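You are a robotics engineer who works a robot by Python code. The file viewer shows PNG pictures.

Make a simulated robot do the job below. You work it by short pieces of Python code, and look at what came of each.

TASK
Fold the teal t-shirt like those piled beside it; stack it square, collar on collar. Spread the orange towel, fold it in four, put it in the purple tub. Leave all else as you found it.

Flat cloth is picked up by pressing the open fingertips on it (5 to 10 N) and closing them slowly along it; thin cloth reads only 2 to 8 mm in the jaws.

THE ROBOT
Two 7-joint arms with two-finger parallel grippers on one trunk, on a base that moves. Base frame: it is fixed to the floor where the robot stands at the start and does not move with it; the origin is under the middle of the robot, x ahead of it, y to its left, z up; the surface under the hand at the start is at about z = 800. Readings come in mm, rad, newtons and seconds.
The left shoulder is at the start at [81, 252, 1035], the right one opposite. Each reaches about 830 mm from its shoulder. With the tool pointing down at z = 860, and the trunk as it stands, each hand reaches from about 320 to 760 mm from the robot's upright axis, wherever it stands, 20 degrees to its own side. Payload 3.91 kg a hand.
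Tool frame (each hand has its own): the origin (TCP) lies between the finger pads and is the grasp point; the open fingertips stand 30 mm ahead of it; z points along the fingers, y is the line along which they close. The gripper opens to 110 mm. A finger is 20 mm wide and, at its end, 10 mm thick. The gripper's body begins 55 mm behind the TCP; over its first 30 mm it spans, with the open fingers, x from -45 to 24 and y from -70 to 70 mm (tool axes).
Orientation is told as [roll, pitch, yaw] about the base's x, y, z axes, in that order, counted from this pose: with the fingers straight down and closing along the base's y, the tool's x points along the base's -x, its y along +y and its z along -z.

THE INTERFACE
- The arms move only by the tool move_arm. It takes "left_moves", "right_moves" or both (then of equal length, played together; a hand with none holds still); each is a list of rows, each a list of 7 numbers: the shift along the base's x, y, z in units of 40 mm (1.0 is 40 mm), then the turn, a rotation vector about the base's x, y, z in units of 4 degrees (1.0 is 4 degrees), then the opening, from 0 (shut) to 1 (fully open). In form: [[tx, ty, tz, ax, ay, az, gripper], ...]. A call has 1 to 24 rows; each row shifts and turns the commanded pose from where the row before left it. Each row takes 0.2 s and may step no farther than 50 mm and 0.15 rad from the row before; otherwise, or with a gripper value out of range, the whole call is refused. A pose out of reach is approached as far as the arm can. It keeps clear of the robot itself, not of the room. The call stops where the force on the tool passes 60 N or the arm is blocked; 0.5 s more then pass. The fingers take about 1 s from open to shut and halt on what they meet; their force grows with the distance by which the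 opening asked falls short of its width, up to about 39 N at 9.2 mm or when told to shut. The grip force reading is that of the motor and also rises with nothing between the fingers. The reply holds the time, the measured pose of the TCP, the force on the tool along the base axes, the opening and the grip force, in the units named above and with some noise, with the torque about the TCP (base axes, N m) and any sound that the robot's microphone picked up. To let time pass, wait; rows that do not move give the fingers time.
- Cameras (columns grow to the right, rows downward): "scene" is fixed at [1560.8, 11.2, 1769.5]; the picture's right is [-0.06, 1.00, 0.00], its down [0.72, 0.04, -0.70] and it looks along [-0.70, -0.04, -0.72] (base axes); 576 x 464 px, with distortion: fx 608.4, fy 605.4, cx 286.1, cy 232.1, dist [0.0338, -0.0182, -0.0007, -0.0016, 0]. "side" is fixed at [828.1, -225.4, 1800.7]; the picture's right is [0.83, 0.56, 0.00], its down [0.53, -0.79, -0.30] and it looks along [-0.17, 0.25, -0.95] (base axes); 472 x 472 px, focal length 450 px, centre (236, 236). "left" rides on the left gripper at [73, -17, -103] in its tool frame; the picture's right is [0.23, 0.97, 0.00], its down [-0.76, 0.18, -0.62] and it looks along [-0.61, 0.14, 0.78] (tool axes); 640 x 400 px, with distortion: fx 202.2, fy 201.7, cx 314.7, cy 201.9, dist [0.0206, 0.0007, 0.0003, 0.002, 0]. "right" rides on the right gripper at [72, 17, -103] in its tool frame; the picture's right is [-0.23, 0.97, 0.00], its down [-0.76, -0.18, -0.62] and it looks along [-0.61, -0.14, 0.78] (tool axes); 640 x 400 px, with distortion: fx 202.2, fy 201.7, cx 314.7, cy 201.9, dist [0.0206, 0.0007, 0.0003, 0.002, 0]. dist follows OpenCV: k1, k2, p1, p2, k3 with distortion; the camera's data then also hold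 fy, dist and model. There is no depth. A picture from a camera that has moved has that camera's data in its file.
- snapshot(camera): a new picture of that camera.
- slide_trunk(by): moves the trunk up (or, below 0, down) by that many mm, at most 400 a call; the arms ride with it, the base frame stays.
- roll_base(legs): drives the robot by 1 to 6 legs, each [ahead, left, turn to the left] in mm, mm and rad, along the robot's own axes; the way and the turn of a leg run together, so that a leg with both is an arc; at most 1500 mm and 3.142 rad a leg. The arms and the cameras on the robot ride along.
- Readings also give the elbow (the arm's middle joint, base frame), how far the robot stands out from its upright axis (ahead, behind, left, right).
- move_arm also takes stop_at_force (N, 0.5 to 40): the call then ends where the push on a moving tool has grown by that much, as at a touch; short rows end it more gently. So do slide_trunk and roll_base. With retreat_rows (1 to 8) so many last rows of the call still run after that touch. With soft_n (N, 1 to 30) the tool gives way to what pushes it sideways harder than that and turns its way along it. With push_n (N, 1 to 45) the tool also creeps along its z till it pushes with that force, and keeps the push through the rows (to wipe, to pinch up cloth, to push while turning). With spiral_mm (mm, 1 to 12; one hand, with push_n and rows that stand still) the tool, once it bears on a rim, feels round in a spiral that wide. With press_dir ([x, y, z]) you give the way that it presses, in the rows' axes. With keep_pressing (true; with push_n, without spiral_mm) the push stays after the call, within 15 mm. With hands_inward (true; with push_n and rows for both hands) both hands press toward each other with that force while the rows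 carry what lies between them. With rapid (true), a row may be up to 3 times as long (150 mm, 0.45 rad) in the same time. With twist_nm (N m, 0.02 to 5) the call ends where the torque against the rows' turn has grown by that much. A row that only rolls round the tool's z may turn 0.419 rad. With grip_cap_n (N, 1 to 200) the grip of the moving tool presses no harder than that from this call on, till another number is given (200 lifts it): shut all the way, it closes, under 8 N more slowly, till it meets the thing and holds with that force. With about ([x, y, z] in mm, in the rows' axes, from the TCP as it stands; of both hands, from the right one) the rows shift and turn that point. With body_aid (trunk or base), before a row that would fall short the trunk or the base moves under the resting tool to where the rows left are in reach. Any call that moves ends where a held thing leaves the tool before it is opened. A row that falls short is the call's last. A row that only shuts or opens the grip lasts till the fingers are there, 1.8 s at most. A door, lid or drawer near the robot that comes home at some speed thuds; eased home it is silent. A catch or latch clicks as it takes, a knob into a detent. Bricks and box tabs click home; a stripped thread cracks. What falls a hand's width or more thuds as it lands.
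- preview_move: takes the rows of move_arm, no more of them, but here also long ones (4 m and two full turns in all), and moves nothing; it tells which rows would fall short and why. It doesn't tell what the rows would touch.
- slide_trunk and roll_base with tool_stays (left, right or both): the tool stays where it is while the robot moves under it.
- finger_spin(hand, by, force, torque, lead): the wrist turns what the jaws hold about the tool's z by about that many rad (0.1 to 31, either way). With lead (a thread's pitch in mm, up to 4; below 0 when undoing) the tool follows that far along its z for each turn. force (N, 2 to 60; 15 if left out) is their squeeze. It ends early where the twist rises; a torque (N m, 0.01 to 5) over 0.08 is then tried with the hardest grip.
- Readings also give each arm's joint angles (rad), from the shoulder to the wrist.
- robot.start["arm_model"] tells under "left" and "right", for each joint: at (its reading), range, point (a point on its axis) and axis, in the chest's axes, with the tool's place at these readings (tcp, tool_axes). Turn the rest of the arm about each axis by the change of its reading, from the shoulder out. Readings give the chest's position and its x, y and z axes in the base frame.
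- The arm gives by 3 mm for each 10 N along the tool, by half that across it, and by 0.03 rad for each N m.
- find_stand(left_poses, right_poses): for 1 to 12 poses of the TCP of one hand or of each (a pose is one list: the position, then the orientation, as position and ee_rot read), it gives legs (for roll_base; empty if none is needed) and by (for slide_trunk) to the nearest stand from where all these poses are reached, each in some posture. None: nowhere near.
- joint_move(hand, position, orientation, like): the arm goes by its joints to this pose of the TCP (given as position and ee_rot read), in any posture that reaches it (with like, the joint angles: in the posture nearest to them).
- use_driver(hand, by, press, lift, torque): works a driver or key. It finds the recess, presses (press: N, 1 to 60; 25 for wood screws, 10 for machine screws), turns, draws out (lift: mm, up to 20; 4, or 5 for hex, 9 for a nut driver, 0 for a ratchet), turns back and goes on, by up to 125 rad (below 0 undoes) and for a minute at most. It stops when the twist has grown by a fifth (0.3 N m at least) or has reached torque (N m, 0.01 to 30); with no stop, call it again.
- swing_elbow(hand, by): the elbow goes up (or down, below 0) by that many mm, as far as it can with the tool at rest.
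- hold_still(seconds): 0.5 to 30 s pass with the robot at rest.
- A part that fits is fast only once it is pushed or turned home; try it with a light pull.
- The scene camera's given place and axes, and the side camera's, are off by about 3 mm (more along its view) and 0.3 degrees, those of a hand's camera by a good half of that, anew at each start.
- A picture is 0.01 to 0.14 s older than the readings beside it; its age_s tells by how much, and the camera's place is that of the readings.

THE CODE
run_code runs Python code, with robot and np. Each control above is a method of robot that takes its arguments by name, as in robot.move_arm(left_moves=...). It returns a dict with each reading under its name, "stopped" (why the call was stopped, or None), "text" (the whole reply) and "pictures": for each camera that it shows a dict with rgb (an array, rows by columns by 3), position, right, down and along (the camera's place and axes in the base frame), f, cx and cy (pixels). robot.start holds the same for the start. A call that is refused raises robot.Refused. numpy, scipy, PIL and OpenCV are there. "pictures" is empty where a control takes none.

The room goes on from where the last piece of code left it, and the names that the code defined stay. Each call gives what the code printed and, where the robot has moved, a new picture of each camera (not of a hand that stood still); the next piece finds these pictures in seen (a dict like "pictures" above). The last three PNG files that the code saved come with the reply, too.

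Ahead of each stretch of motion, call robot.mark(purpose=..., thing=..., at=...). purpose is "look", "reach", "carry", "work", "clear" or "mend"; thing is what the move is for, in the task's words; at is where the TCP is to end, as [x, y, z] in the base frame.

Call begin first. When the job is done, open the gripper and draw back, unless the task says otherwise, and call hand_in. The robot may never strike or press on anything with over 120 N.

Request:
begin()

```text
The code runs in /workdir/runs/start0.
clock: 0.0
left_position: [482.9, 137.2, 994.7]
left_ee_rot: [0.005, 0.002, 0.009]
left_wrist_force: [0.0, 0.0, 0.0]
left_wrist_torque: [0.0, 0.0, 0.0]
left_opening: 110.0
left_grip_force: 0.1
left_joint angles: [2.534, 0.593, -1.592, 1.805, 1.916, -1.686, 1.236]
left_elbow: [354.1, 413.0, 1140.9]
right_position: [529.8, -227.5, 979.4]
right_ee_rot: [-0.007, 0.005, -0.002]
right_wrist_force: [0.0, 0.0, 0.0]
right_wrist_torque: [0.0, 0.0, 0.0]
right_opening: 110.0
right_grip_force: 0.0
right_joint angles: [2.536, 0.747, -1.686, 1.691, 1.859, -1.686, 0.946]
right_elbow: [329.1, -456.0, 1128.1]
trunk travel left (down, up): [-296.0, 218.0]
robot x, y, heading: [1.8, -1.8, 0.001]
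stands out: [580.0, 320.0, 470.0, 530.0]
chest position: [64.8, -0.1, 1046.0]
chest axes: [[0.8307, 0.0, -0.5567], [0.0, 1.0, 0.0], [0.5567, 0.0, 0.8307]]
at 0 s; pictures: scene, right, left, side
```

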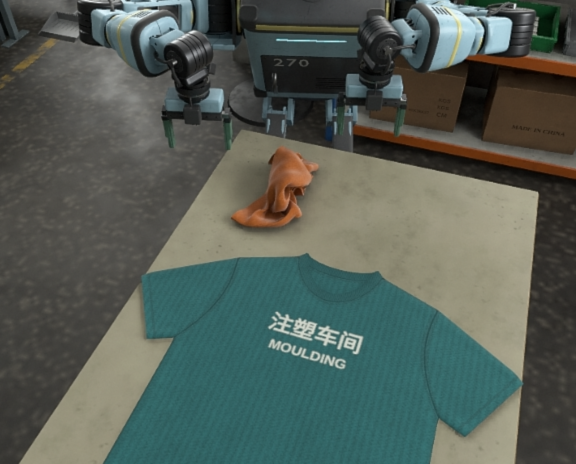

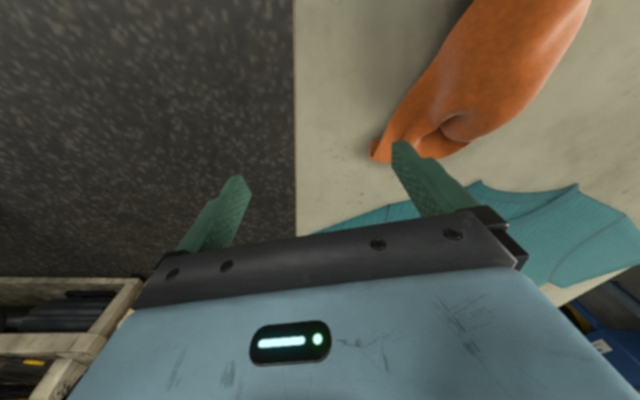

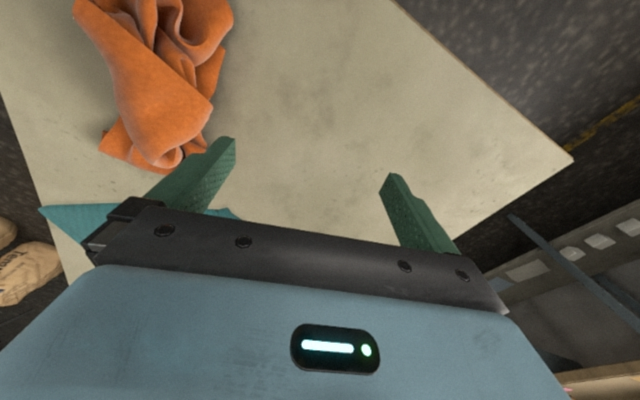

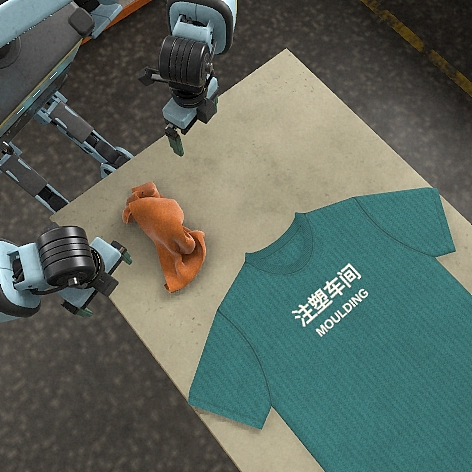

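```python
import numpy as np, cv2, json
from PIL import Image
print(robot.start.keys())
for k,v in robot.start.items():
    if k not in('pictures','text'): print(k, v)
for c,p in robot.start['pictures'].items():
    print(c,{k:(v if k!='rgb' else v.shape) for k,v in p.items()})
P=robot.start['pictures']
for c in ['scene','side']:
    Image.fromarray(P[c]['rgb']).resize((P[c]['rgb'].shape[1]*2,P[c]['rgb'].shape[0]*2),Image.LANCZOS).save(c+'2.png')
```

```text
dict_keys(['stopped', 'text', 'clock', 'left_position', 'left_ee_rot', 'left_wrist_force', 'left_wrist_torque', 'left_opening', 'left_grip_force', 'left_joint angles', 'left_elbow', 'right_position', 'right_ee_rot', 'right_wrist_force', 'right_wrist_torque', 'right_opening', 'right_grip_force', 'right_joint angles', 'right_elbow', 'trunk travel left (down, up)', 'robot x, y, heading', 'stands out', 'chest position', 'chest axes', 'pictures', 'arm_model'])
stopped None
clock 0.0
left_position [482.9, 137.2, 994.7]
left_ee_rot [0.005, 0.002, 0.009]
left_wrist_force [0.0, 0.0, 0.0]
left_wrist_torque [0.0, 0.0, 0.0]
left_opening 110.0
left_grip_force 0.1
left_joint angles [2.534, 0.593, -1.592, 1.805, 1.916, -1.686, 1.236]
left_elbow [354.1, 413.0, 1140.9]
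right_position [529.8, -227.5, 979.4]
right_ee_rot [-0.007, 0.005, -0.002]
right_wrist_force [0.0, 0.0, 0.0]
right_wrist_torque [0.0, 0.0, 0.0]
right_opening 110.0
right_grip_force 0.0
right_joint angles [2.536, 0.747, -1.686, 1.691, 1.859, -1.686, 0.946]
right_elbow [329.1, -456.0, 1128.1]
trunk travel left (down, up) [-296.0, 218.0]
robot x, y, heading [1.8, -1.8, 0.001]
stands out [580.0, 320.0, 470.0, 530.0]
chest position [64.8, -0.1, 1046.0]
chest axes [[0.8307, 0.0, -0.5567], [0.0, 1.0, 0.0], [0.5567, 0.0, 0.8307]]
arm_model {'left': {'at': [2.53509, 0.59289, -1.59226, 1.80432, 1.9169, -1.68512, 1.23517], 'range': [[-1.15192, 2.96706], [-0.40143, 2.56563], [-2.56563, 2.56563], [0.03491, 2.51327], [-2.86234, 2.86234], [-2.00713, 2.00713], [-3.00197, 3.00197]], 'point': [[20.0, 182.0, 0.0], [20.0, 252.0, 0.0], [67.2, 307.8, 68.0], [187.4, 413.1, 240.2], [224.9, 331.6, 290.4], [270.4, 136.1, 348.2], [300.9, 136.4, 302.5]], 'axis': [[0.0, -1.0, 0.0], [-0.8216, 0.0, 0.57], [-0.4727, -0.5588, -0.6814], [0.8146, 0.0178, -0.5797], [-0.2176, 0.9359, -0.277], [-0.7821, -0.337, -0.5242], [-0.5553, -0.0049, 0.8317]], 'slides': [False, False, False, False, False, False, False], 'tcp': [375.9, 137.1, 190.2], 'tool_axes': [[-0.8316, -0.0081, -0.5553], [-0.0095, 1.0, -0.0004], [0.5553, 0.0049, -0.8317]]}, 'right': {'at': [2.53527, 0.74665, -1.68581, 1.6914, 1.8593, -1.68581, 0.94527], 'range': [[-1.15192, 2.96706], [-0.40143, 2.56563], [-2.56563, 2.56563], [0.03491, 2.51327], [-2.86234, 2.86234], [-2.00713, 2.00713], [-3.00197, 3.00197]], 'point': [[20.0, -182.0, 0.0], [20.0, -252.0, 0.0], [61.8, -319.8, 60.2], [173.6, -456.2, 215.4], [229.5, -394.6, 275.7], [318.3, -226.3, 361.9], [348.7, -226.7, 316.1]], 'axis': [[0.0, -1.0, 0.0], [0.8217, 0.0, -0.5699], [0.4183, -0.6792, 0.6031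], [-0.7718, 0.0843, 0.6302], [0.4251, 0.8055, 0.4128], [0.6729, -0.5863, 0.451], [0.5526, -0.0069, -0.8334]], 'slides': [False, False, False, False, False, False, False], 'tcp': [423.3, -227.6, 203.6], 'tool_axes': [[-0.8335, 0.0009, -0.5526], [0.0046, 1.0, -0.0053], [0.5526, -0.0069, -0.8334]]}}
scene {'position': array([1560.8,   11.2, 1769.5]), 'right': array([-0.0561,  0.9984,  0.    ]), 'down': array([ 0.7167,  0.0403, -0.6962]), 'along': array([-0.6951, -0.0391, -0.7178]), 'f': 608.4, 'cx': 286.1, 'cy': 232.1, 'fy': 605.4, 'dist': array([ 0.0338, -0.0182, -0.0007, -0.0016,  0.    ]), 'model': 'radial', 'age_s': 0.081, 'rgb': (464, 576, 3)}
right {'position': array([ 458.2, -209.9, 1082.6]), 'right': array([ 0.2274,  0.9738, -0.0064]), 'down': array([ 0.7642, -0.1744,  0.6209]), 'along': array([ 0.6036, -0.1461, -0.7839]), 'f': 202.2, 'cx': 314.7, 'cy': 201.9, 'fy': 201.7, 'dist': array([0.0206, 0.0007, 0.0003, 0.002 , 0.    ]), 'model': 'radial', 'age_s': 0.092, 'rgb': (400, 640, 3)}
left {'position': array([ 411.3,  118.6, 1097.2]), 'right': array([-0.2359,  0.9718,  0.0064]), 'down': array([0.7605, 0.1805, 0.6237]), 'along': array([ 0.605 ,  0.1519, -0.7816]), 'f': 202.2, 'cx': 314.7, 'cy': 201.9, 'fy': 201.7, 'dist': array([0.0206, 0.0007, 0.0003, 0.002 , 0.    ]), 'model': 'radial', 'age_s': 0.083, 'rgb': (400, 640, 3)}
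side {'position': array([ 828.1, -225.4, 1800.7]), 'right': array([0.8291, 0.5592, 0.    ]), 'down': array([ 0.5335, -0.791 , -0.2994]), 'along': array([-0.1674,  0.2483, -0.9541]), 'f': 449.9, 'cx': 236.0, 'cy': 236.0, 'age_s': 0.093, 'rgb': (472, 472, 3)}
at 0 s; pictures: scene2.png, side2.png
```

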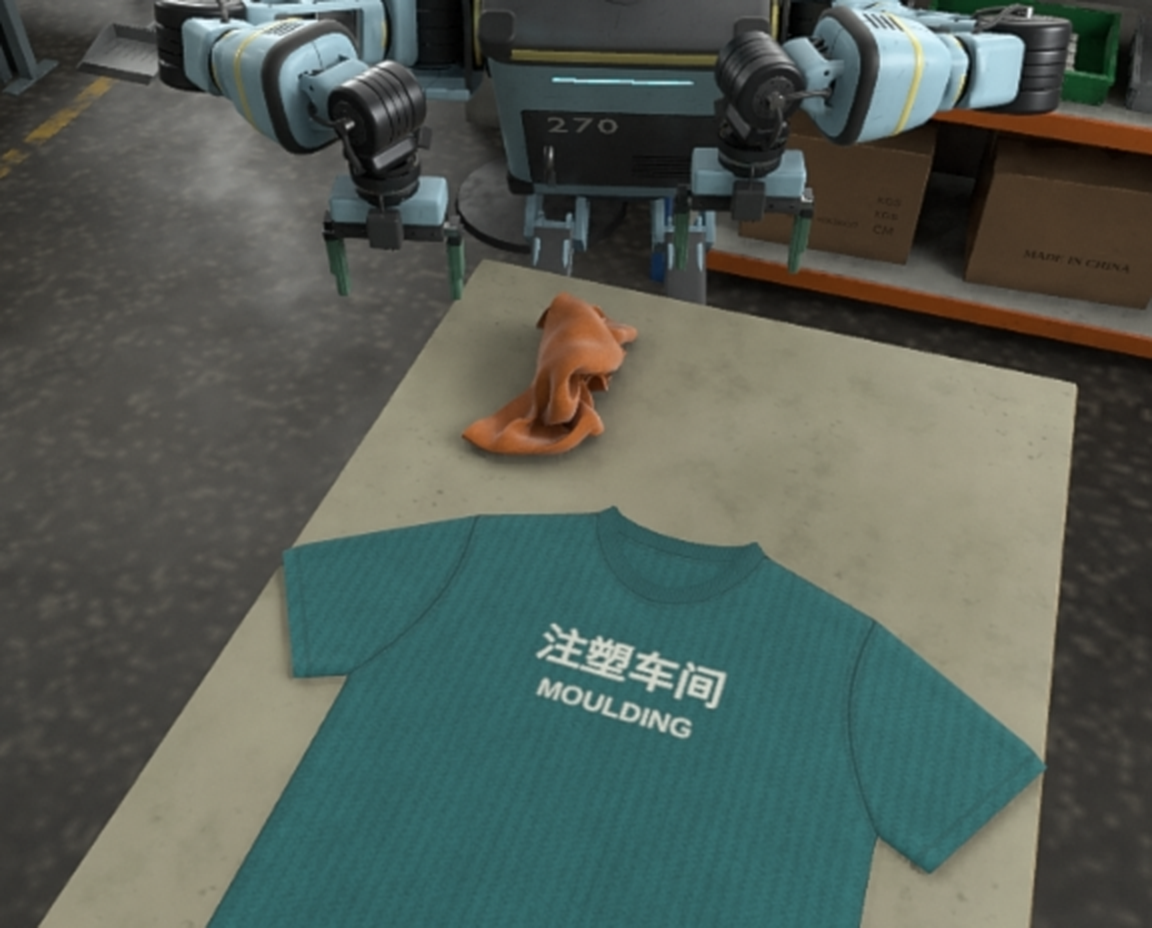

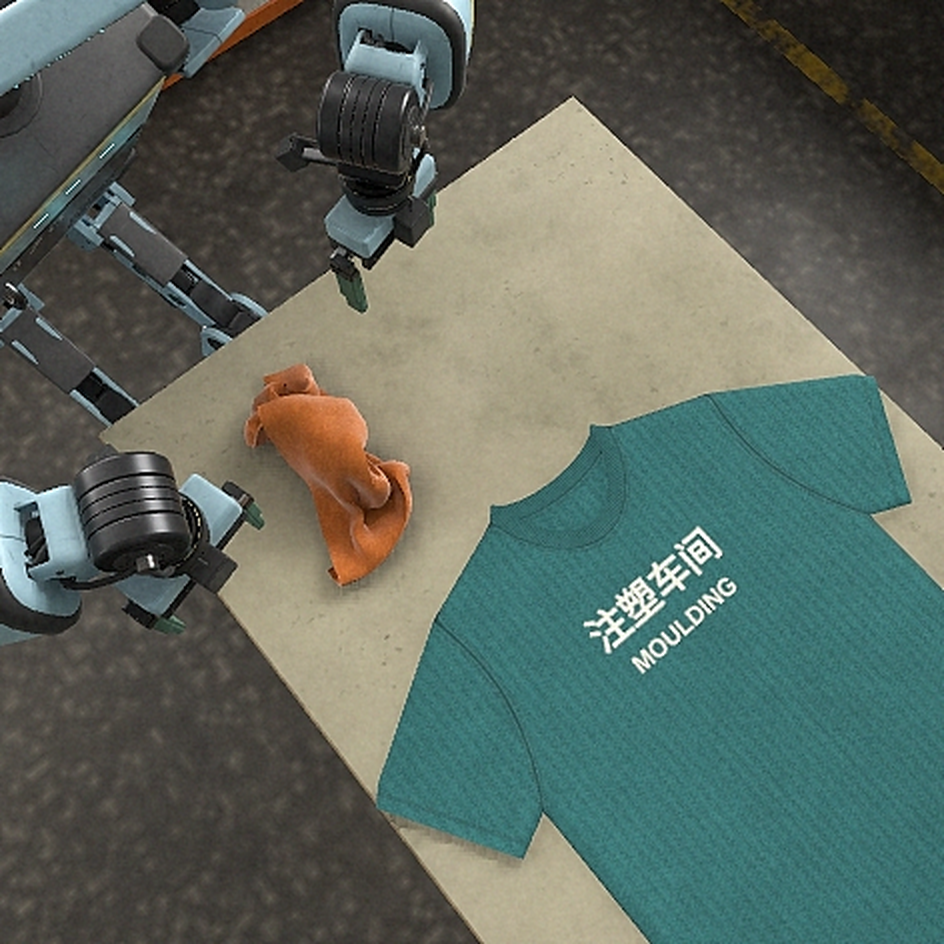

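```python
def cam_R(p): return np.array([p['right'],p['down'],p['along']],float)
def cam_K(p): return np.array([[p['f'],0,p['cx']],[0,p.get('fy',p['f']),p['cy']],[0,0,1]],float)
def cam_D(p): return np.array(p.get('dist',np.zeros(5)),float)
def proj(p,X):
    X=np.atleast_2d(np.array(X,float)); Xc=(X-np.array(p['position']))@cam_R(p).T
    z=Xc[:,2]; x=Xc[:,0]/z; y=Xc[:,1]/z
    k1,k2,p1,p2,k3=cam_D(p); r2=x*x+y*y; s=1+k1*r2+k2*r2**2+k3*r2**3
    xd=x*s+2*p1*x*y+p2*(r2+2*x*x); yd=y*s+p1*(r2+2*y*y)+2*p2*x*y
    K=cam_K(p); uv=np.stack([K[0,0]*xd+K[0,2],K[1,1]*yd+K[1,2]],1)
    uv[(z<=1)|(r2>4.5)]=-1e4
    return uv
def ray(p,uv):
    uv=np.array(uv,float).reshape(-1,1,2)
    n=cv2.undistortPointsIter(uv,cam_K(p),cam_D(p),None,None,(cv2.TERM_CRITERIA_COUNT|cv2.TERM_CRITERIA_EPS,50,1e-9)).reshape(-1,2)
    d=np.c_[n,np.ones(len(n))]@cam_R(p); return d/np.linalg.norm(d,axis=1,keepdims=True)
def onz(p,uv,z=800):
    d=ray(p,uv); o=np.array(p['position'],float); t=(z-o[2])/d[:,2]; return o+d*t[:,None]
def tri(obs):
    A=np.zeros((3,3));b=np.zeros(3)
    for p,uv in obs:
        d=ray(p,uv)[0];M=np.eye(3)-np.outer(d,d);A+=M;b+=M@np.array(p['position'])
    X=np.linalg.solve(A,b); return X,[np.round(proj(p,X)[0]-uv,1) for p,uv in obs]
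def ortho(p,x0,x1,y0,y1,z=800,s=1.0,grid=100):
    # picture: up = +x , left = +y
    xs=np.arange(x1,x0,-1/s); ys=np.arange(y1,y0,-1/s)
    XX,YY=np.meshgrid(xs,ys,indexing='ij')
    uv=proj(p,np.c_[XX.ravel(),YY.ravel(),np.full(XX.size,z)]).reshape(XX.shape+(2,)).astype(np.float32)
    im=cv2.remap(p['rgb'],uv[...,0],uv[...,1],cv2.INTER_CUBIC)
    im=np.ascontiguousarray(im)
    if grid:
        ov=im.copy()
        for x in np.arange(np.ceil(x0/grid)*grid,x1,grid):
            r=int(round((x1-x)*s)); cv2.line(ov,(0,r),(im.shape[1],r),(255,255,0),1)
        for y in np.arange(np.ceil(y0/grid)*grid,y1,grid):
            c=int(round((y1-y)*s)); cv2.line(ov,(c,0),(c,im.shape[0]),(255,255,0),1)
        im=cv2.addWeighted(im,0.75,ov,0.25,0)
        for x in np.arange(np.ceil(x0/grid)*grid,x1,grid):
            r=int(round((x1-x)*s)); cv2.putText(im,str(int(x)),(2,r-2),0,0.4,(255,255,0),1)
        for y in np.arange(np.ceil(y0/grid)*grid,y1,grid):
            c=int(round((y1-y)*s)); cv2.putText(im,str(int(y)),(c+2,12),0,0.4,(255,255,0),1)
    return im
def save(im,n): Image.fromarray(im).save(n)
print(tri([(P['scene'],np.array([1076,384])/2-.25),(P['side'],np.array([573,96])/2-.25)]))
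print(tri([(P['scene'],np.array([481,260])/2-.25),(P['side'],np.array([100,436])/2-.25)]))
print(tri([(P['scene'],np.array([614,507])/2-.25),(P['side'],np.array([491,506])/2-.25)]))
print(tri([(P['scene'],np.array([757,543])/2-.25),(P['side'],np.array([591,425])/2-.25)]))
print(tri([(P['scene'],np.array([930,873])/2-.25),(P['side'],np.array([912,502])/2-.25)]))
save(ortho(P['scene'],200,1700,-600,900,s=0.7),'o1.png');save(ortho(P['side'],200,1700,-600,900,s=0.7),'o2.png')
save(np.hstack([ortho(P['left'],-200,3000,-1200,1500,s=0.25,grid=500),ortho(P['right'],-200,3000,-1200,1500,s=0.25,grid=500)]),'o3.png')
```

```text
(array([474.45152329, 536.01589144, 816.81853923]), [array([ 0.1, -0.1]), array([-0. ,  0.1])])
(array([ 275.42179851, -177.37267381,  820.36930673]), [array([ 1.1, -0.4]), array([-0.4,  1.2])])
(array([695.43396531,   8.02905206, 814.8614966 ]), [array([ 0.8, -0.3]), array([-0.2,  0.8])])
(array([737.65290493, 155.71545715, 814.82251403]), [array([ 0.4, -0.2]), array([-0.1,  0.4])])
(array([1088.72762195,  279.31236081,  816.47293355]), [array([ 0.6, -0.3]), array([-0.1,  0.5])])
at 0 s; pictures: o1.png, o2.png, o3.png
```

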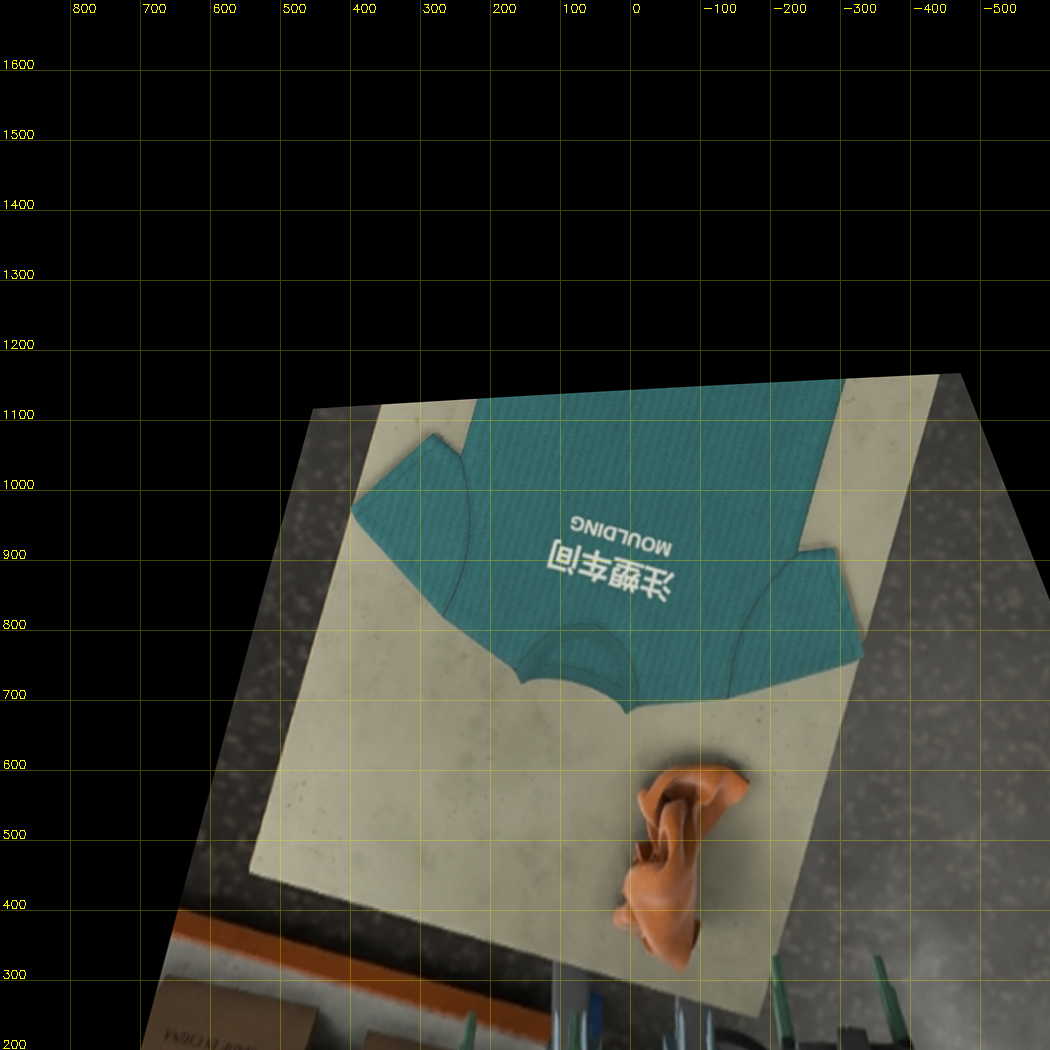

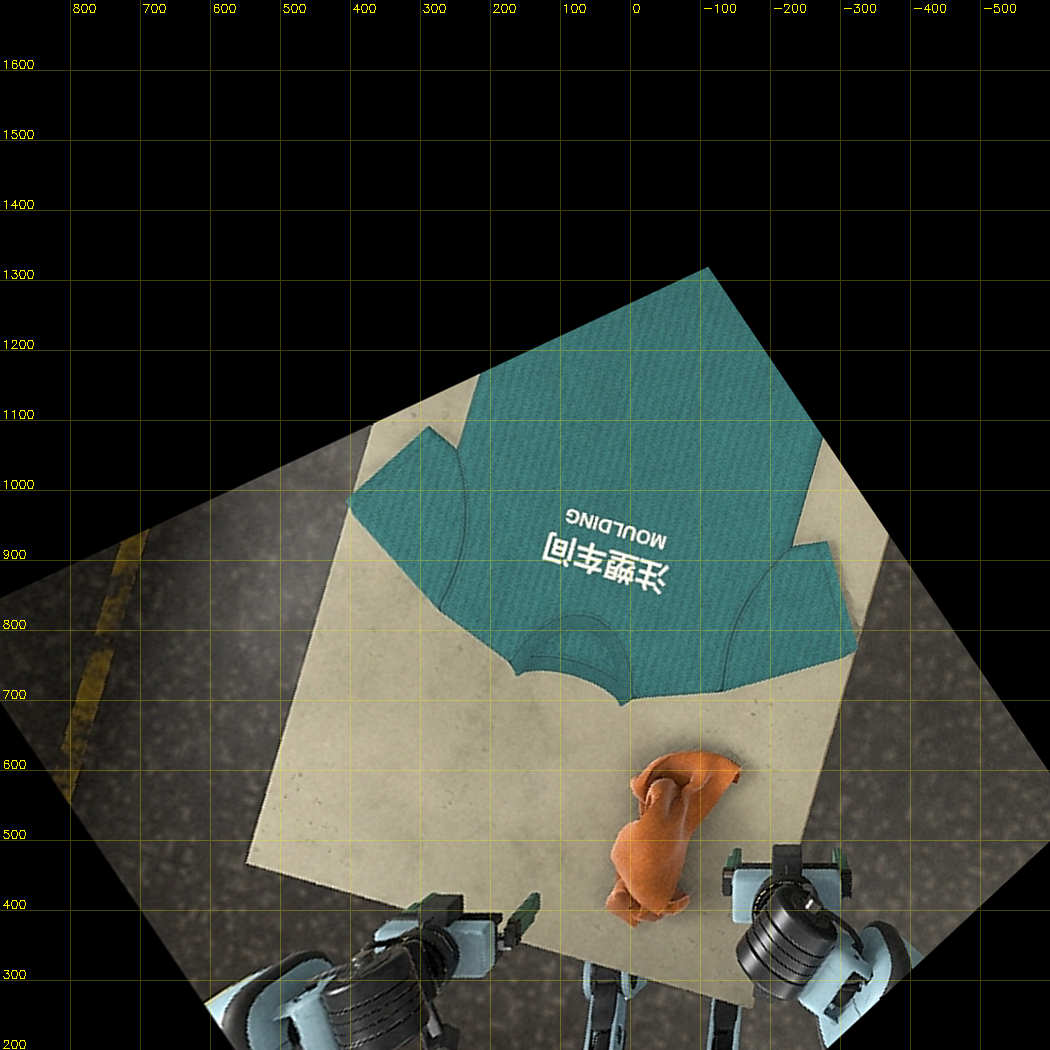

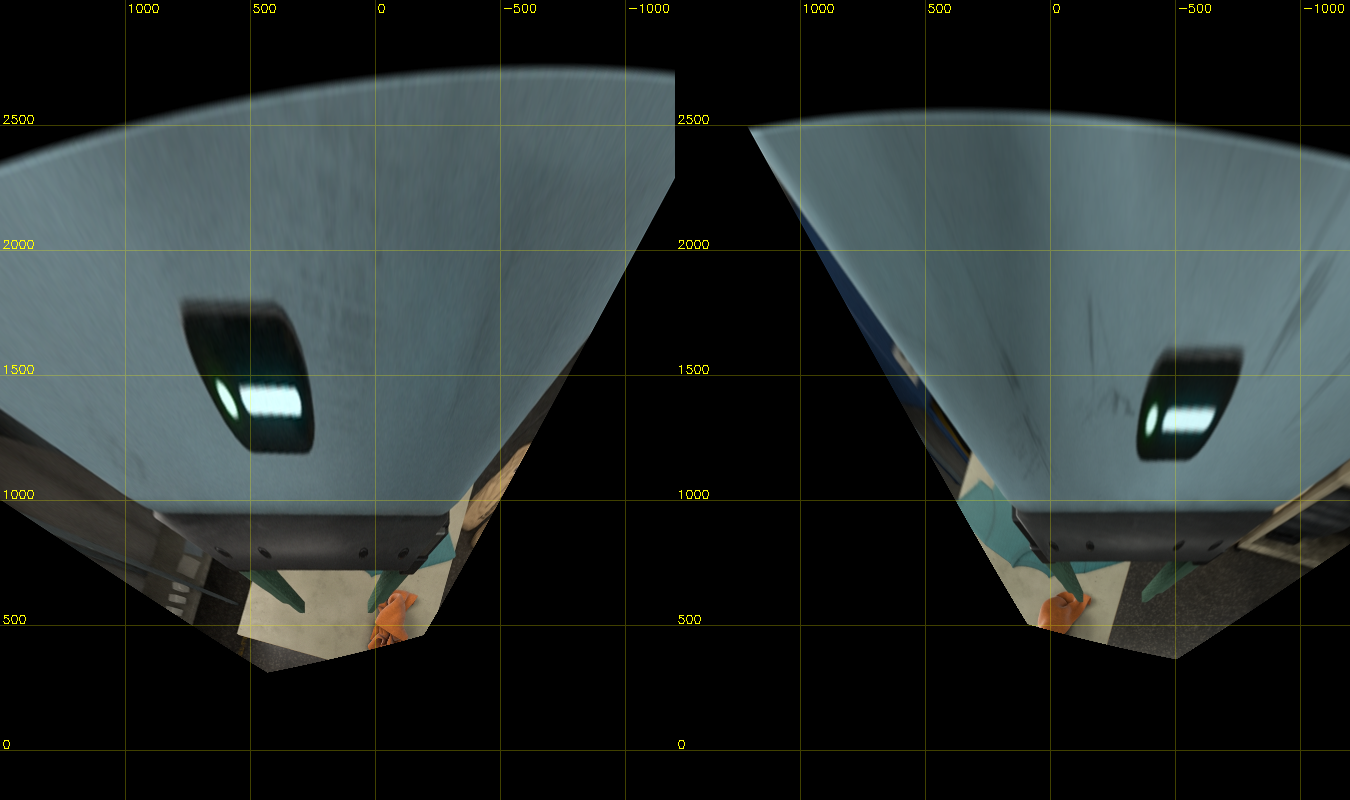

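```python
from scipy.spatial.transform import Rotation as Rot, Slerp
S=dict(robot.start)
def upd(r):
    global S
    for k,v in r.items():
        if k not in('pictures',): S[k]=v
    return r
def pos(h): return np.array(S[h+'_position'],float)
def rot(h): return Rot.from_euler('xyz',S[h+'_ee_rot'])
def E(roll=0,pitch=0,yaw=0): return Rot.from_euler('xyz',[roll,pitch,yaw],degrees=True)
GR={'left':1.0,'right':1.0}
def seg_n(p0,R0,p1,R1,step=40,astep=0.12):
    return max(1,int(np.ceil(max(np.linalg.norm(np.array(p1)-p0)/step,(R1*R0.inv()).magnitude()/astep))))
def poses_line(p0,R0,g0,p1,R1,g1,n,ease=False):
    out=[];dr=(R1*R0.inv()).as_rotvec()
    for i in range(1,n+1):
        t=i/n
        if ease: t=0.5*t+0.5*(3*t*t-2*t**3)
        out.append((np.array(p0)+(np.array(p1)-p0)*t,Rot.from_rotvec(dr*t)*R0,g0+(g1-g0)*t))
    return out
def to_rows(p0,R0,poses):
    rows=[];p=np.array(p0,float);R=R0
    for q,Q,g in poses:
        rows.append([*((np.array(q)-p)/40),*(np.degrees((Q*R.inv()).as_rotvec())/4),float(np.clip(g,0,1))]);p=np.array(q,float);R=Q
    return [[float(x) for x in r] for r in rows]
def brief(r):
    print('t',r.get('clock'),'stopped:',r.get('stopped'))
    for h in('left','right'):
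        print(' ',h,r[h+'_position'],np.round(np.degrees(r[h+'_ee_rot']),1),'F',r[h+'_wrist_force'],'open',r[h+'_opening'],'gf',r[h+'_grip_force'],'elb',r[h+'_elbow'])
    print('  base',r['robot x, y, heading'],'out',r['stands out'],'trunk',r['trunk travel left (down, up)'])
p0,R0=pos('left'),rot('left')
p1,R1=np.array([580,170,1300.]),E(0,-40,-22)
n=seg_n(p0,R0,p1,R1,step=36)
rows=to_rows(p0,R0,poses_line(p0,R0,1,p1,R1,1,n,True))
r=robot.preview_move(left_moves=rows); print(r['text'] if isinstance(r,dict) else r)
```

```text
every row is in reach
at 0 s; pictures: scene, side
```

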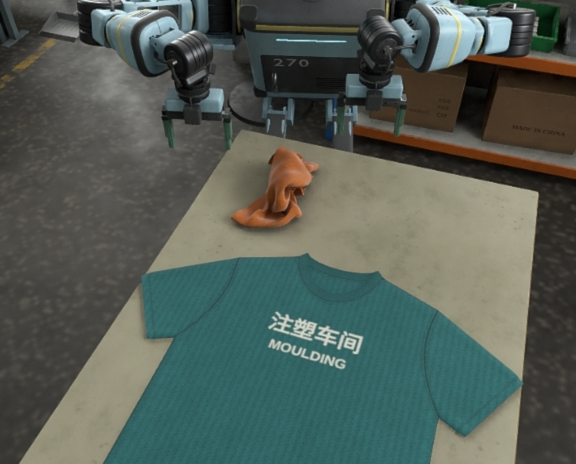

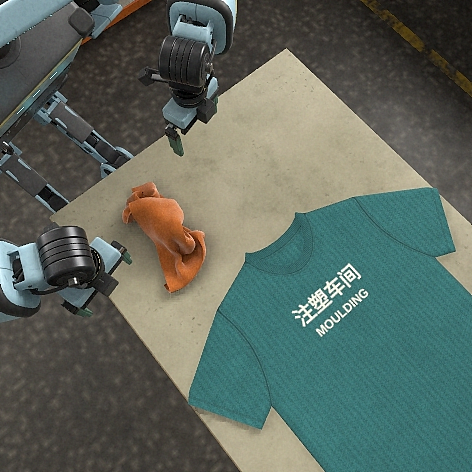

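```python
p1,R1=np.array([680,150,1330.]),E(0,-45,-22)
n=seg_n(p0,R0,p1,R1,step=36)
rows=to_rows(p0,R0,poses_line(p0,R0,1,p1,R1,1,n,True))
r=robot.preview_move(left_moves=rows); print(r['text'])
if 'every row' in r['text']:
    robot.mark(purpose='look',thing='pile of t-shirts and purple tub',at=p1.tolist())
    r=upd(robot.move_arm(left_moves=rows)); brief(r)
    L1=robot.snapshot(camera='left')['pictures']['left']
    save(cv2.resize(L1['rgb'][::-1,::-1],None,fx=2,fy=2,interpolation=cv2.INTER_CUBIC),'l.png')
    save(ortho(L1,300,2800,-1200,900,z=812,s=0.45,grid=200),'o.png')
```

```text
every row is in reach
t 2.9 stopped: None
  left [679.8, 149.3, 1330.2] [  0.4 -44.9 -22.6] F [0.0, -0.4, 0.4] open 110.0 gf 0.0 elb [330.8, 239.0, 1257.1]
  right [529.8, -227.4, 979.4] [-0.4  0.3  0. ] F [0.0, -0.1, -0.1] open 110.0 gf 0.1 elb [329.1, -456.0, 1128.1]
  base [1.8, -1.8, 0.001] out [730.0, 320.0, 310.0, 530.0] trunk [-296.0, 218.0]
at 3 s; pictures: scene, left, side, l.png, o.png
```

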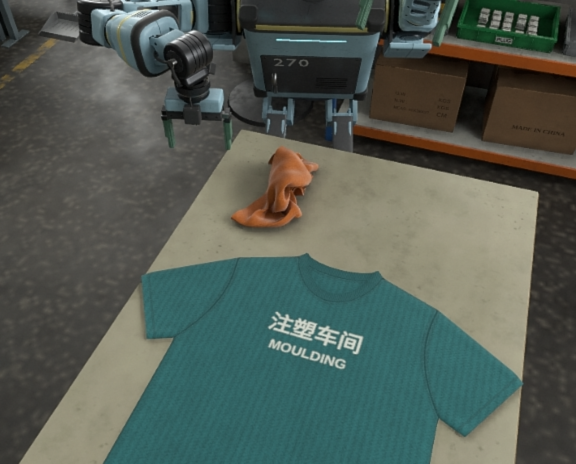

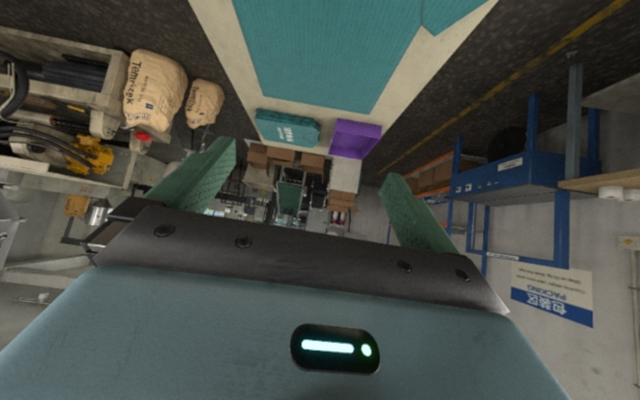

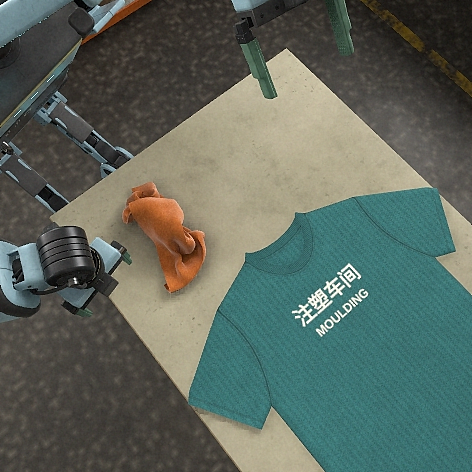

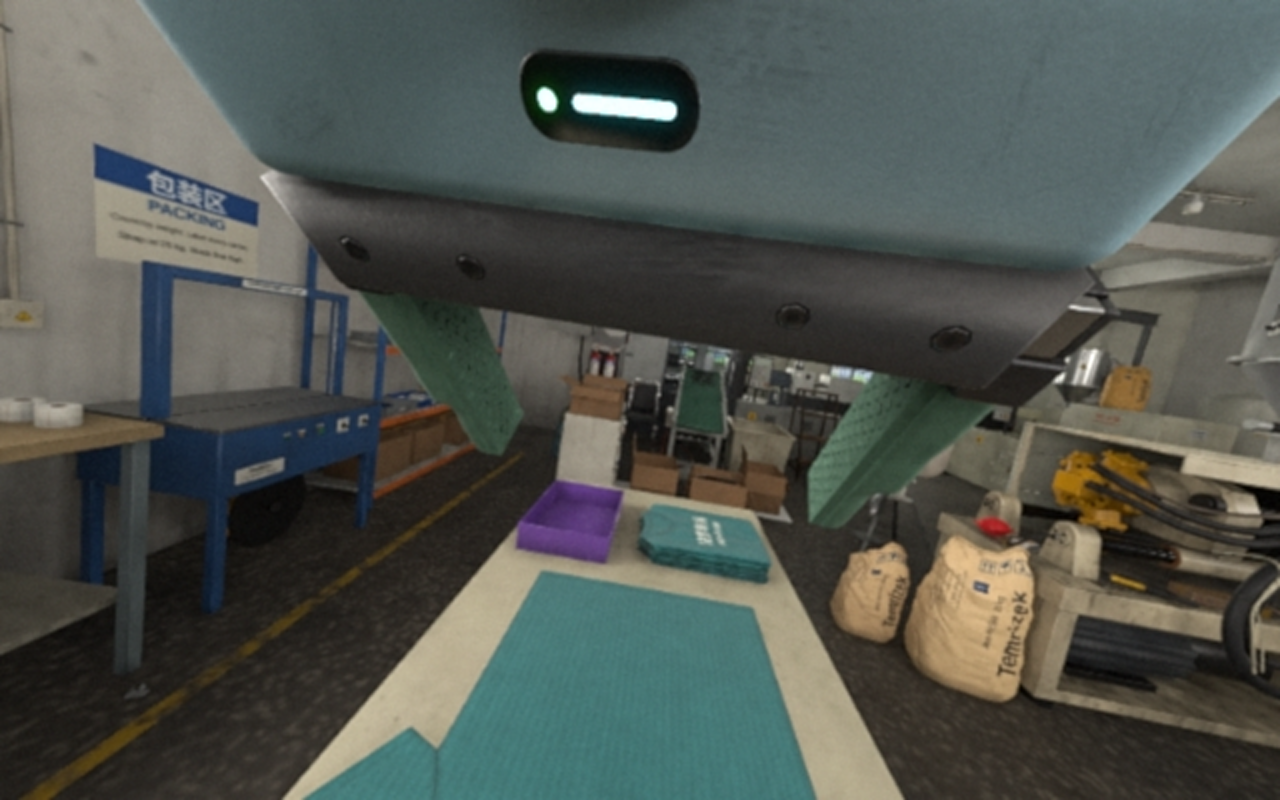

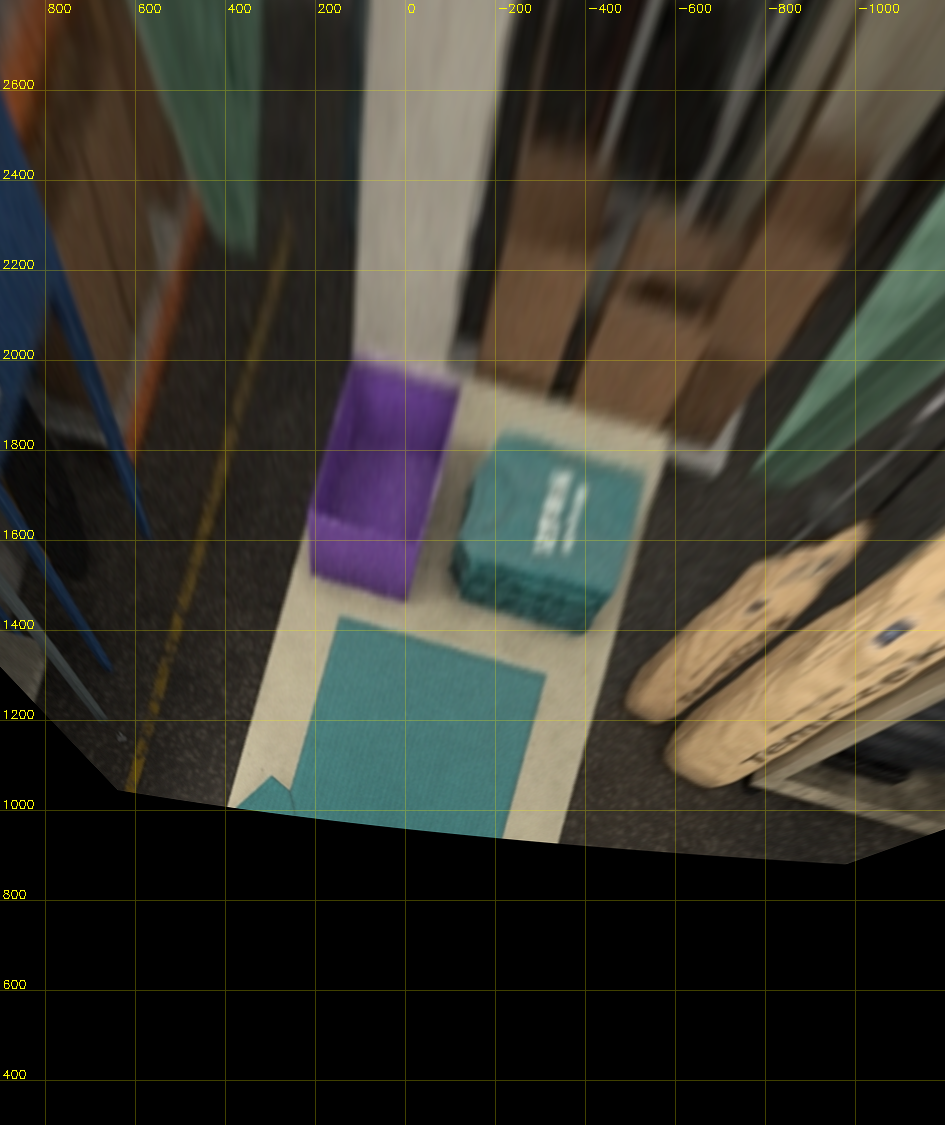

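```python
def snap(c,n=1):
    ps=[robot.snapshot(camera=c)['pictures'][c] for i in range(n)]
    p=dict(ps[-1]); p['rgb']=np.clip(np.mean([q['rgb'].astype(float) for q in ps],0)+.5,0,255).astype(np.uint8)
    for k in('position','right','down','along'): p[k]=np.mean([q[k] for q in ps],0)
    return p
L1=snap('left',8); SC0=snap('scene',6); SD0=snap('side',6)
TH=np.radians(-15.7); TO=np.array([272.,-176.])
def T2B(u,v,z=None):
    p=TO+u*np.array([np.cos(TH),np.sin(TH)])+v*np.array([-np.sin(TH),np.cos(TH)])
    return p if z is None else np.array([p[0],p[1],z])
def B2T(X):
    X=np.atleast_2d(X); d=X[:,:2]-TO
    return np.c_[d@np.array([np.cos(TH),np.sin(TH)]),d@np.array([-np.sin(TH),np.cos(TH)]),X[:,2:]].round(1)
def orthoT(p,u0,u1,v0,v1,z=812,s=1.0,grid=100):
    # picture: right = +u , up = +v
    us=np.arange(u0,u1,1/s); vs=np.arange(v1,v0,-1/s)
    VV,UU=np.meshgrid(vs,us,indexing='ij')
    X=TO[0]+UU*np.cos(TH)-VV*np.sin(TH); Y=TO[1]+UU*np.sin(TH)+VV*np.cos(TH)
    uv=proj(p,np.c_[X.ravel(),Y.ravel(),np.full(X.size,z)]).reshape(X.shape+(2,)).astype(np.float32)
    im=np.ascontiguousarray(cv2.remap(p['rgb'],uv[...,0],uv[...,1],cv2.INTER_CUBIC))
    if grid:
        ov=im.copy()
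        U=np.arange(np.ceil(u0/grid)*grid,u1,grid);V=np.arange(np.ceil(v0/grid)*grid,v1,grid)
        for u in U: c=int(round((u-u0)*s)); cv2.line(ov,(c,0),(c,im.shape[0]),(255,255,0),1)
        for v in V: r=int(round((v1-v)*s)); cv2.line(ov,(0,r),(im.shape[1],r),(255,255,0),1)
        im=cv2.addWeighted(im,0.78,ov,0.22,0)
        for u in U: c=int(round((u-u0)*s)); cv2.putText(im,str(int(u)),(c+2,12),0,0.4,(255,255,0),1)
        for v in V: r=int(round((v1-v)*s)); cv2.putText(im,str(int(v)),(2,r-2),0,0.4,(255,255,0),1)
    return im
def crop(p,c0,c1,r0,r1,k=6,flip=False):
    im=p['rgb'][r0:r1,c0:c1]
    if flip: im=im[::-1,::-1]
    return cv2.resize(im,None,fx=k,fy=k,interpolation=cv2.INTER_CUBIC)
save(crop(L1,235,400,90,175,8,True),'a.png')
save(np.vstack([orthoT(SD0,-100,1800,-60,800,s=0.65),orthoT(L1,-100,1800,-60,800,s=0.65)]),'b.png')
fl=orthoT(L1,-1200,4000,-2200,2800,z=0,s=0.22,grid=500); f2=orthoT(SD0,-1200,4000,-2200,2800,z=0,s=0.22,grid=500); f3=orthoT(SC0,-1200,4000,-2200,2800,z=0,s=0.22,grid=500)
m=(fl.astype(int).sum(2)<5)|((fl[...,2]==0)); fl[m]=f2[m]; m=(fl[...,2]==0); fl[m]=f3[m]
save(fl,'c.png')
print(B2T([[1.8,-1.8,0]]))
```

```text
[[-307.3   94.6    0. ]]
at 3 s; pictures: a.png, b.png, c.png
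```

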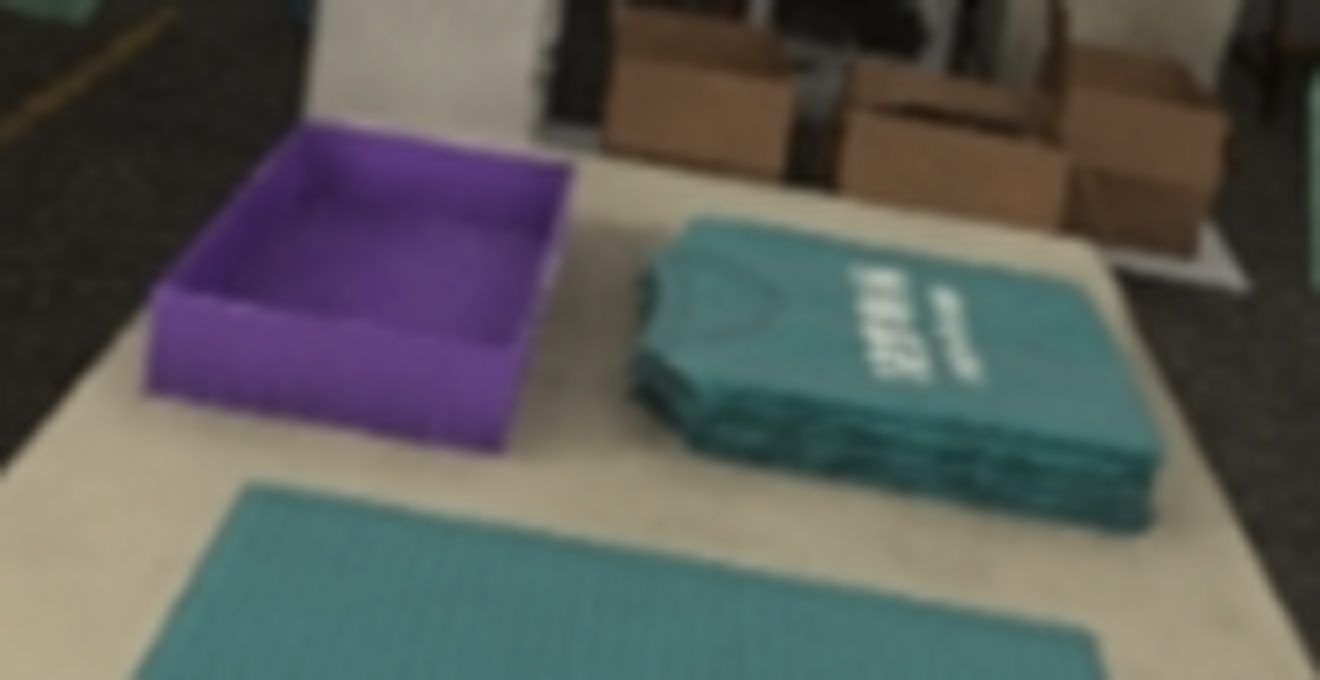

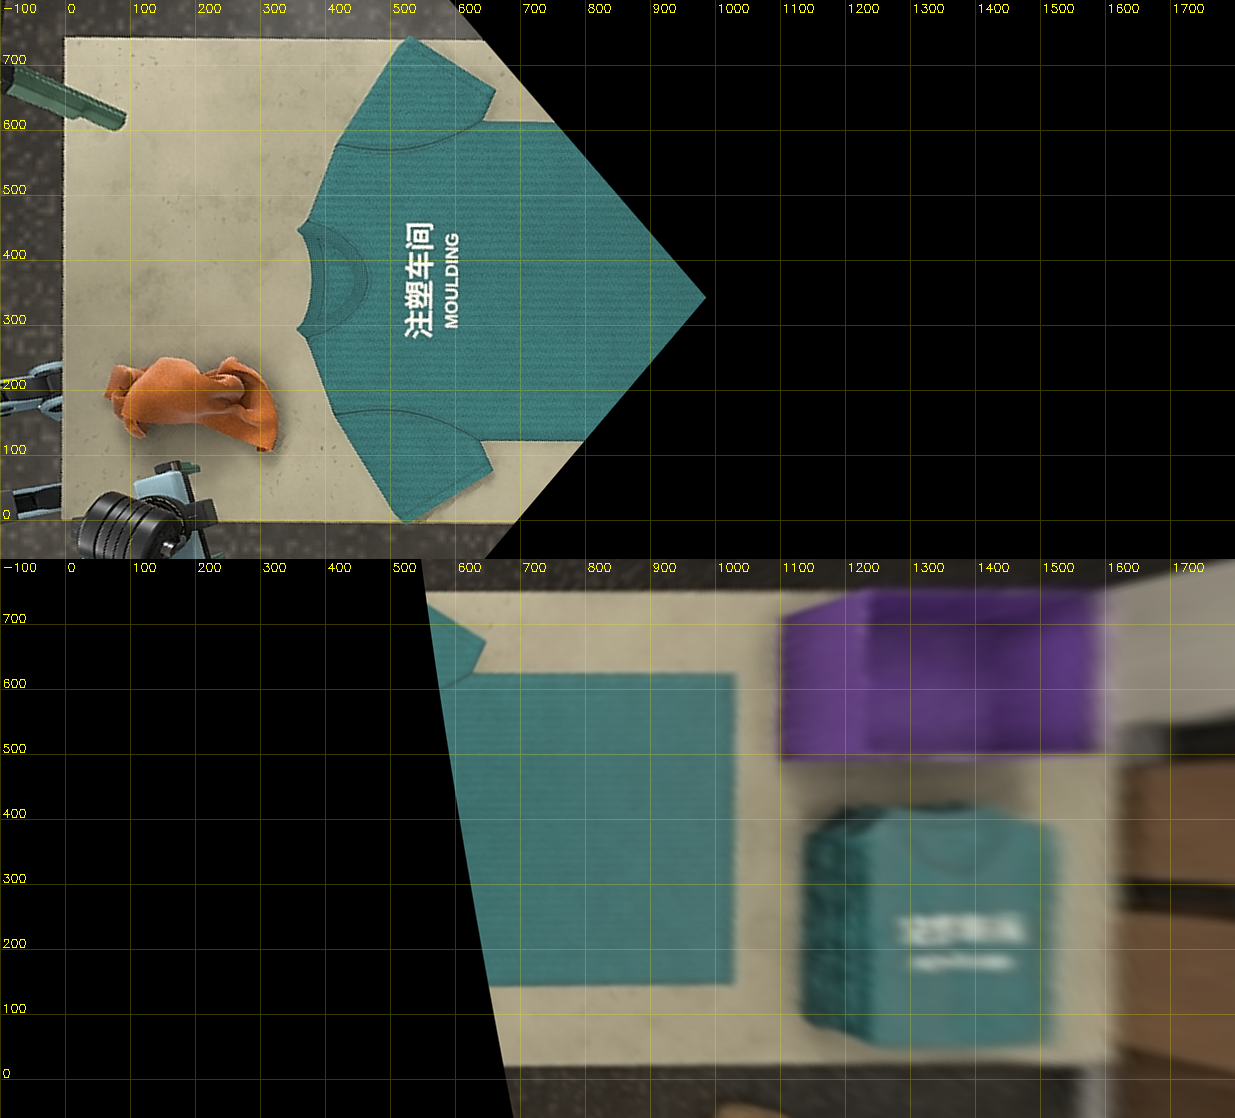

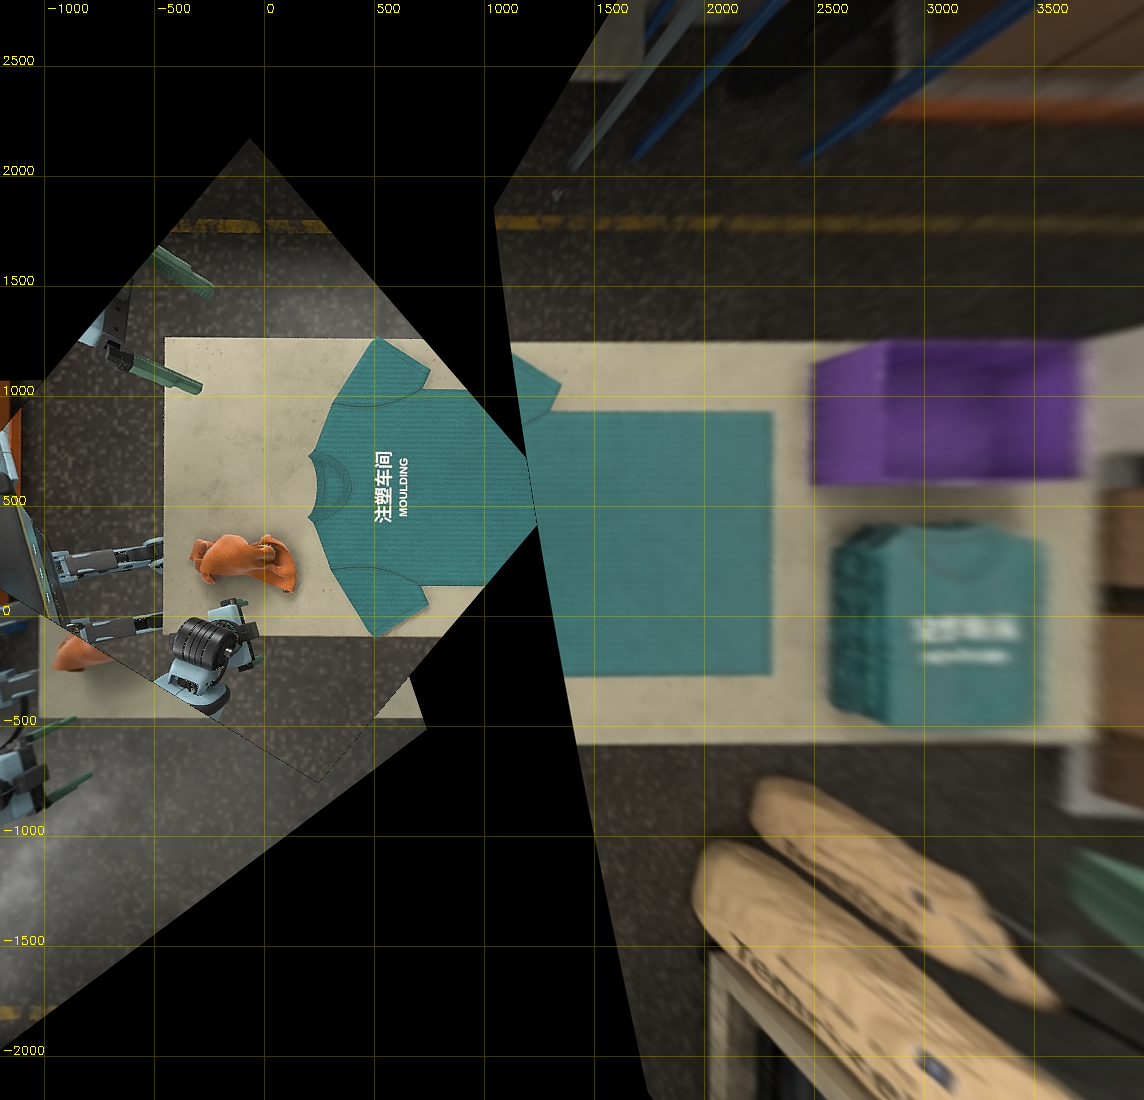

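```python
save(np.vstack([crop(SC0,280,400,240,310,9),crop(SC0,410,530,365,445,9)]),'a.png')
save(np.hstack([crop(SD0,180,290,370,450,6),crop(SD0,230,340,200,280,6)]),'b.png')
save(crop(L1,390,520,0,70,8,True),'c.png')
for h in('left','right'): print(np.round(robot.start['arm_model'][h]['range'],2).tolist())
```

```text
[[-1.15, 2.97], [-0.4, 2.57], [-2.57, 2.57], [0.03, 2.51], [-2.86, 2.86], [-2.01, 2.01], [-3.0, 3.0]]
[[-1.15, 2.97], [-0.4, 2.57], [-2.57, 2.57], [0.03, 2.51], [-2.86, 2.86], [-2.01, 2.01], [-3.0, 3.0]]
at 3 s; pictures: a.png, b.png, c.png
```

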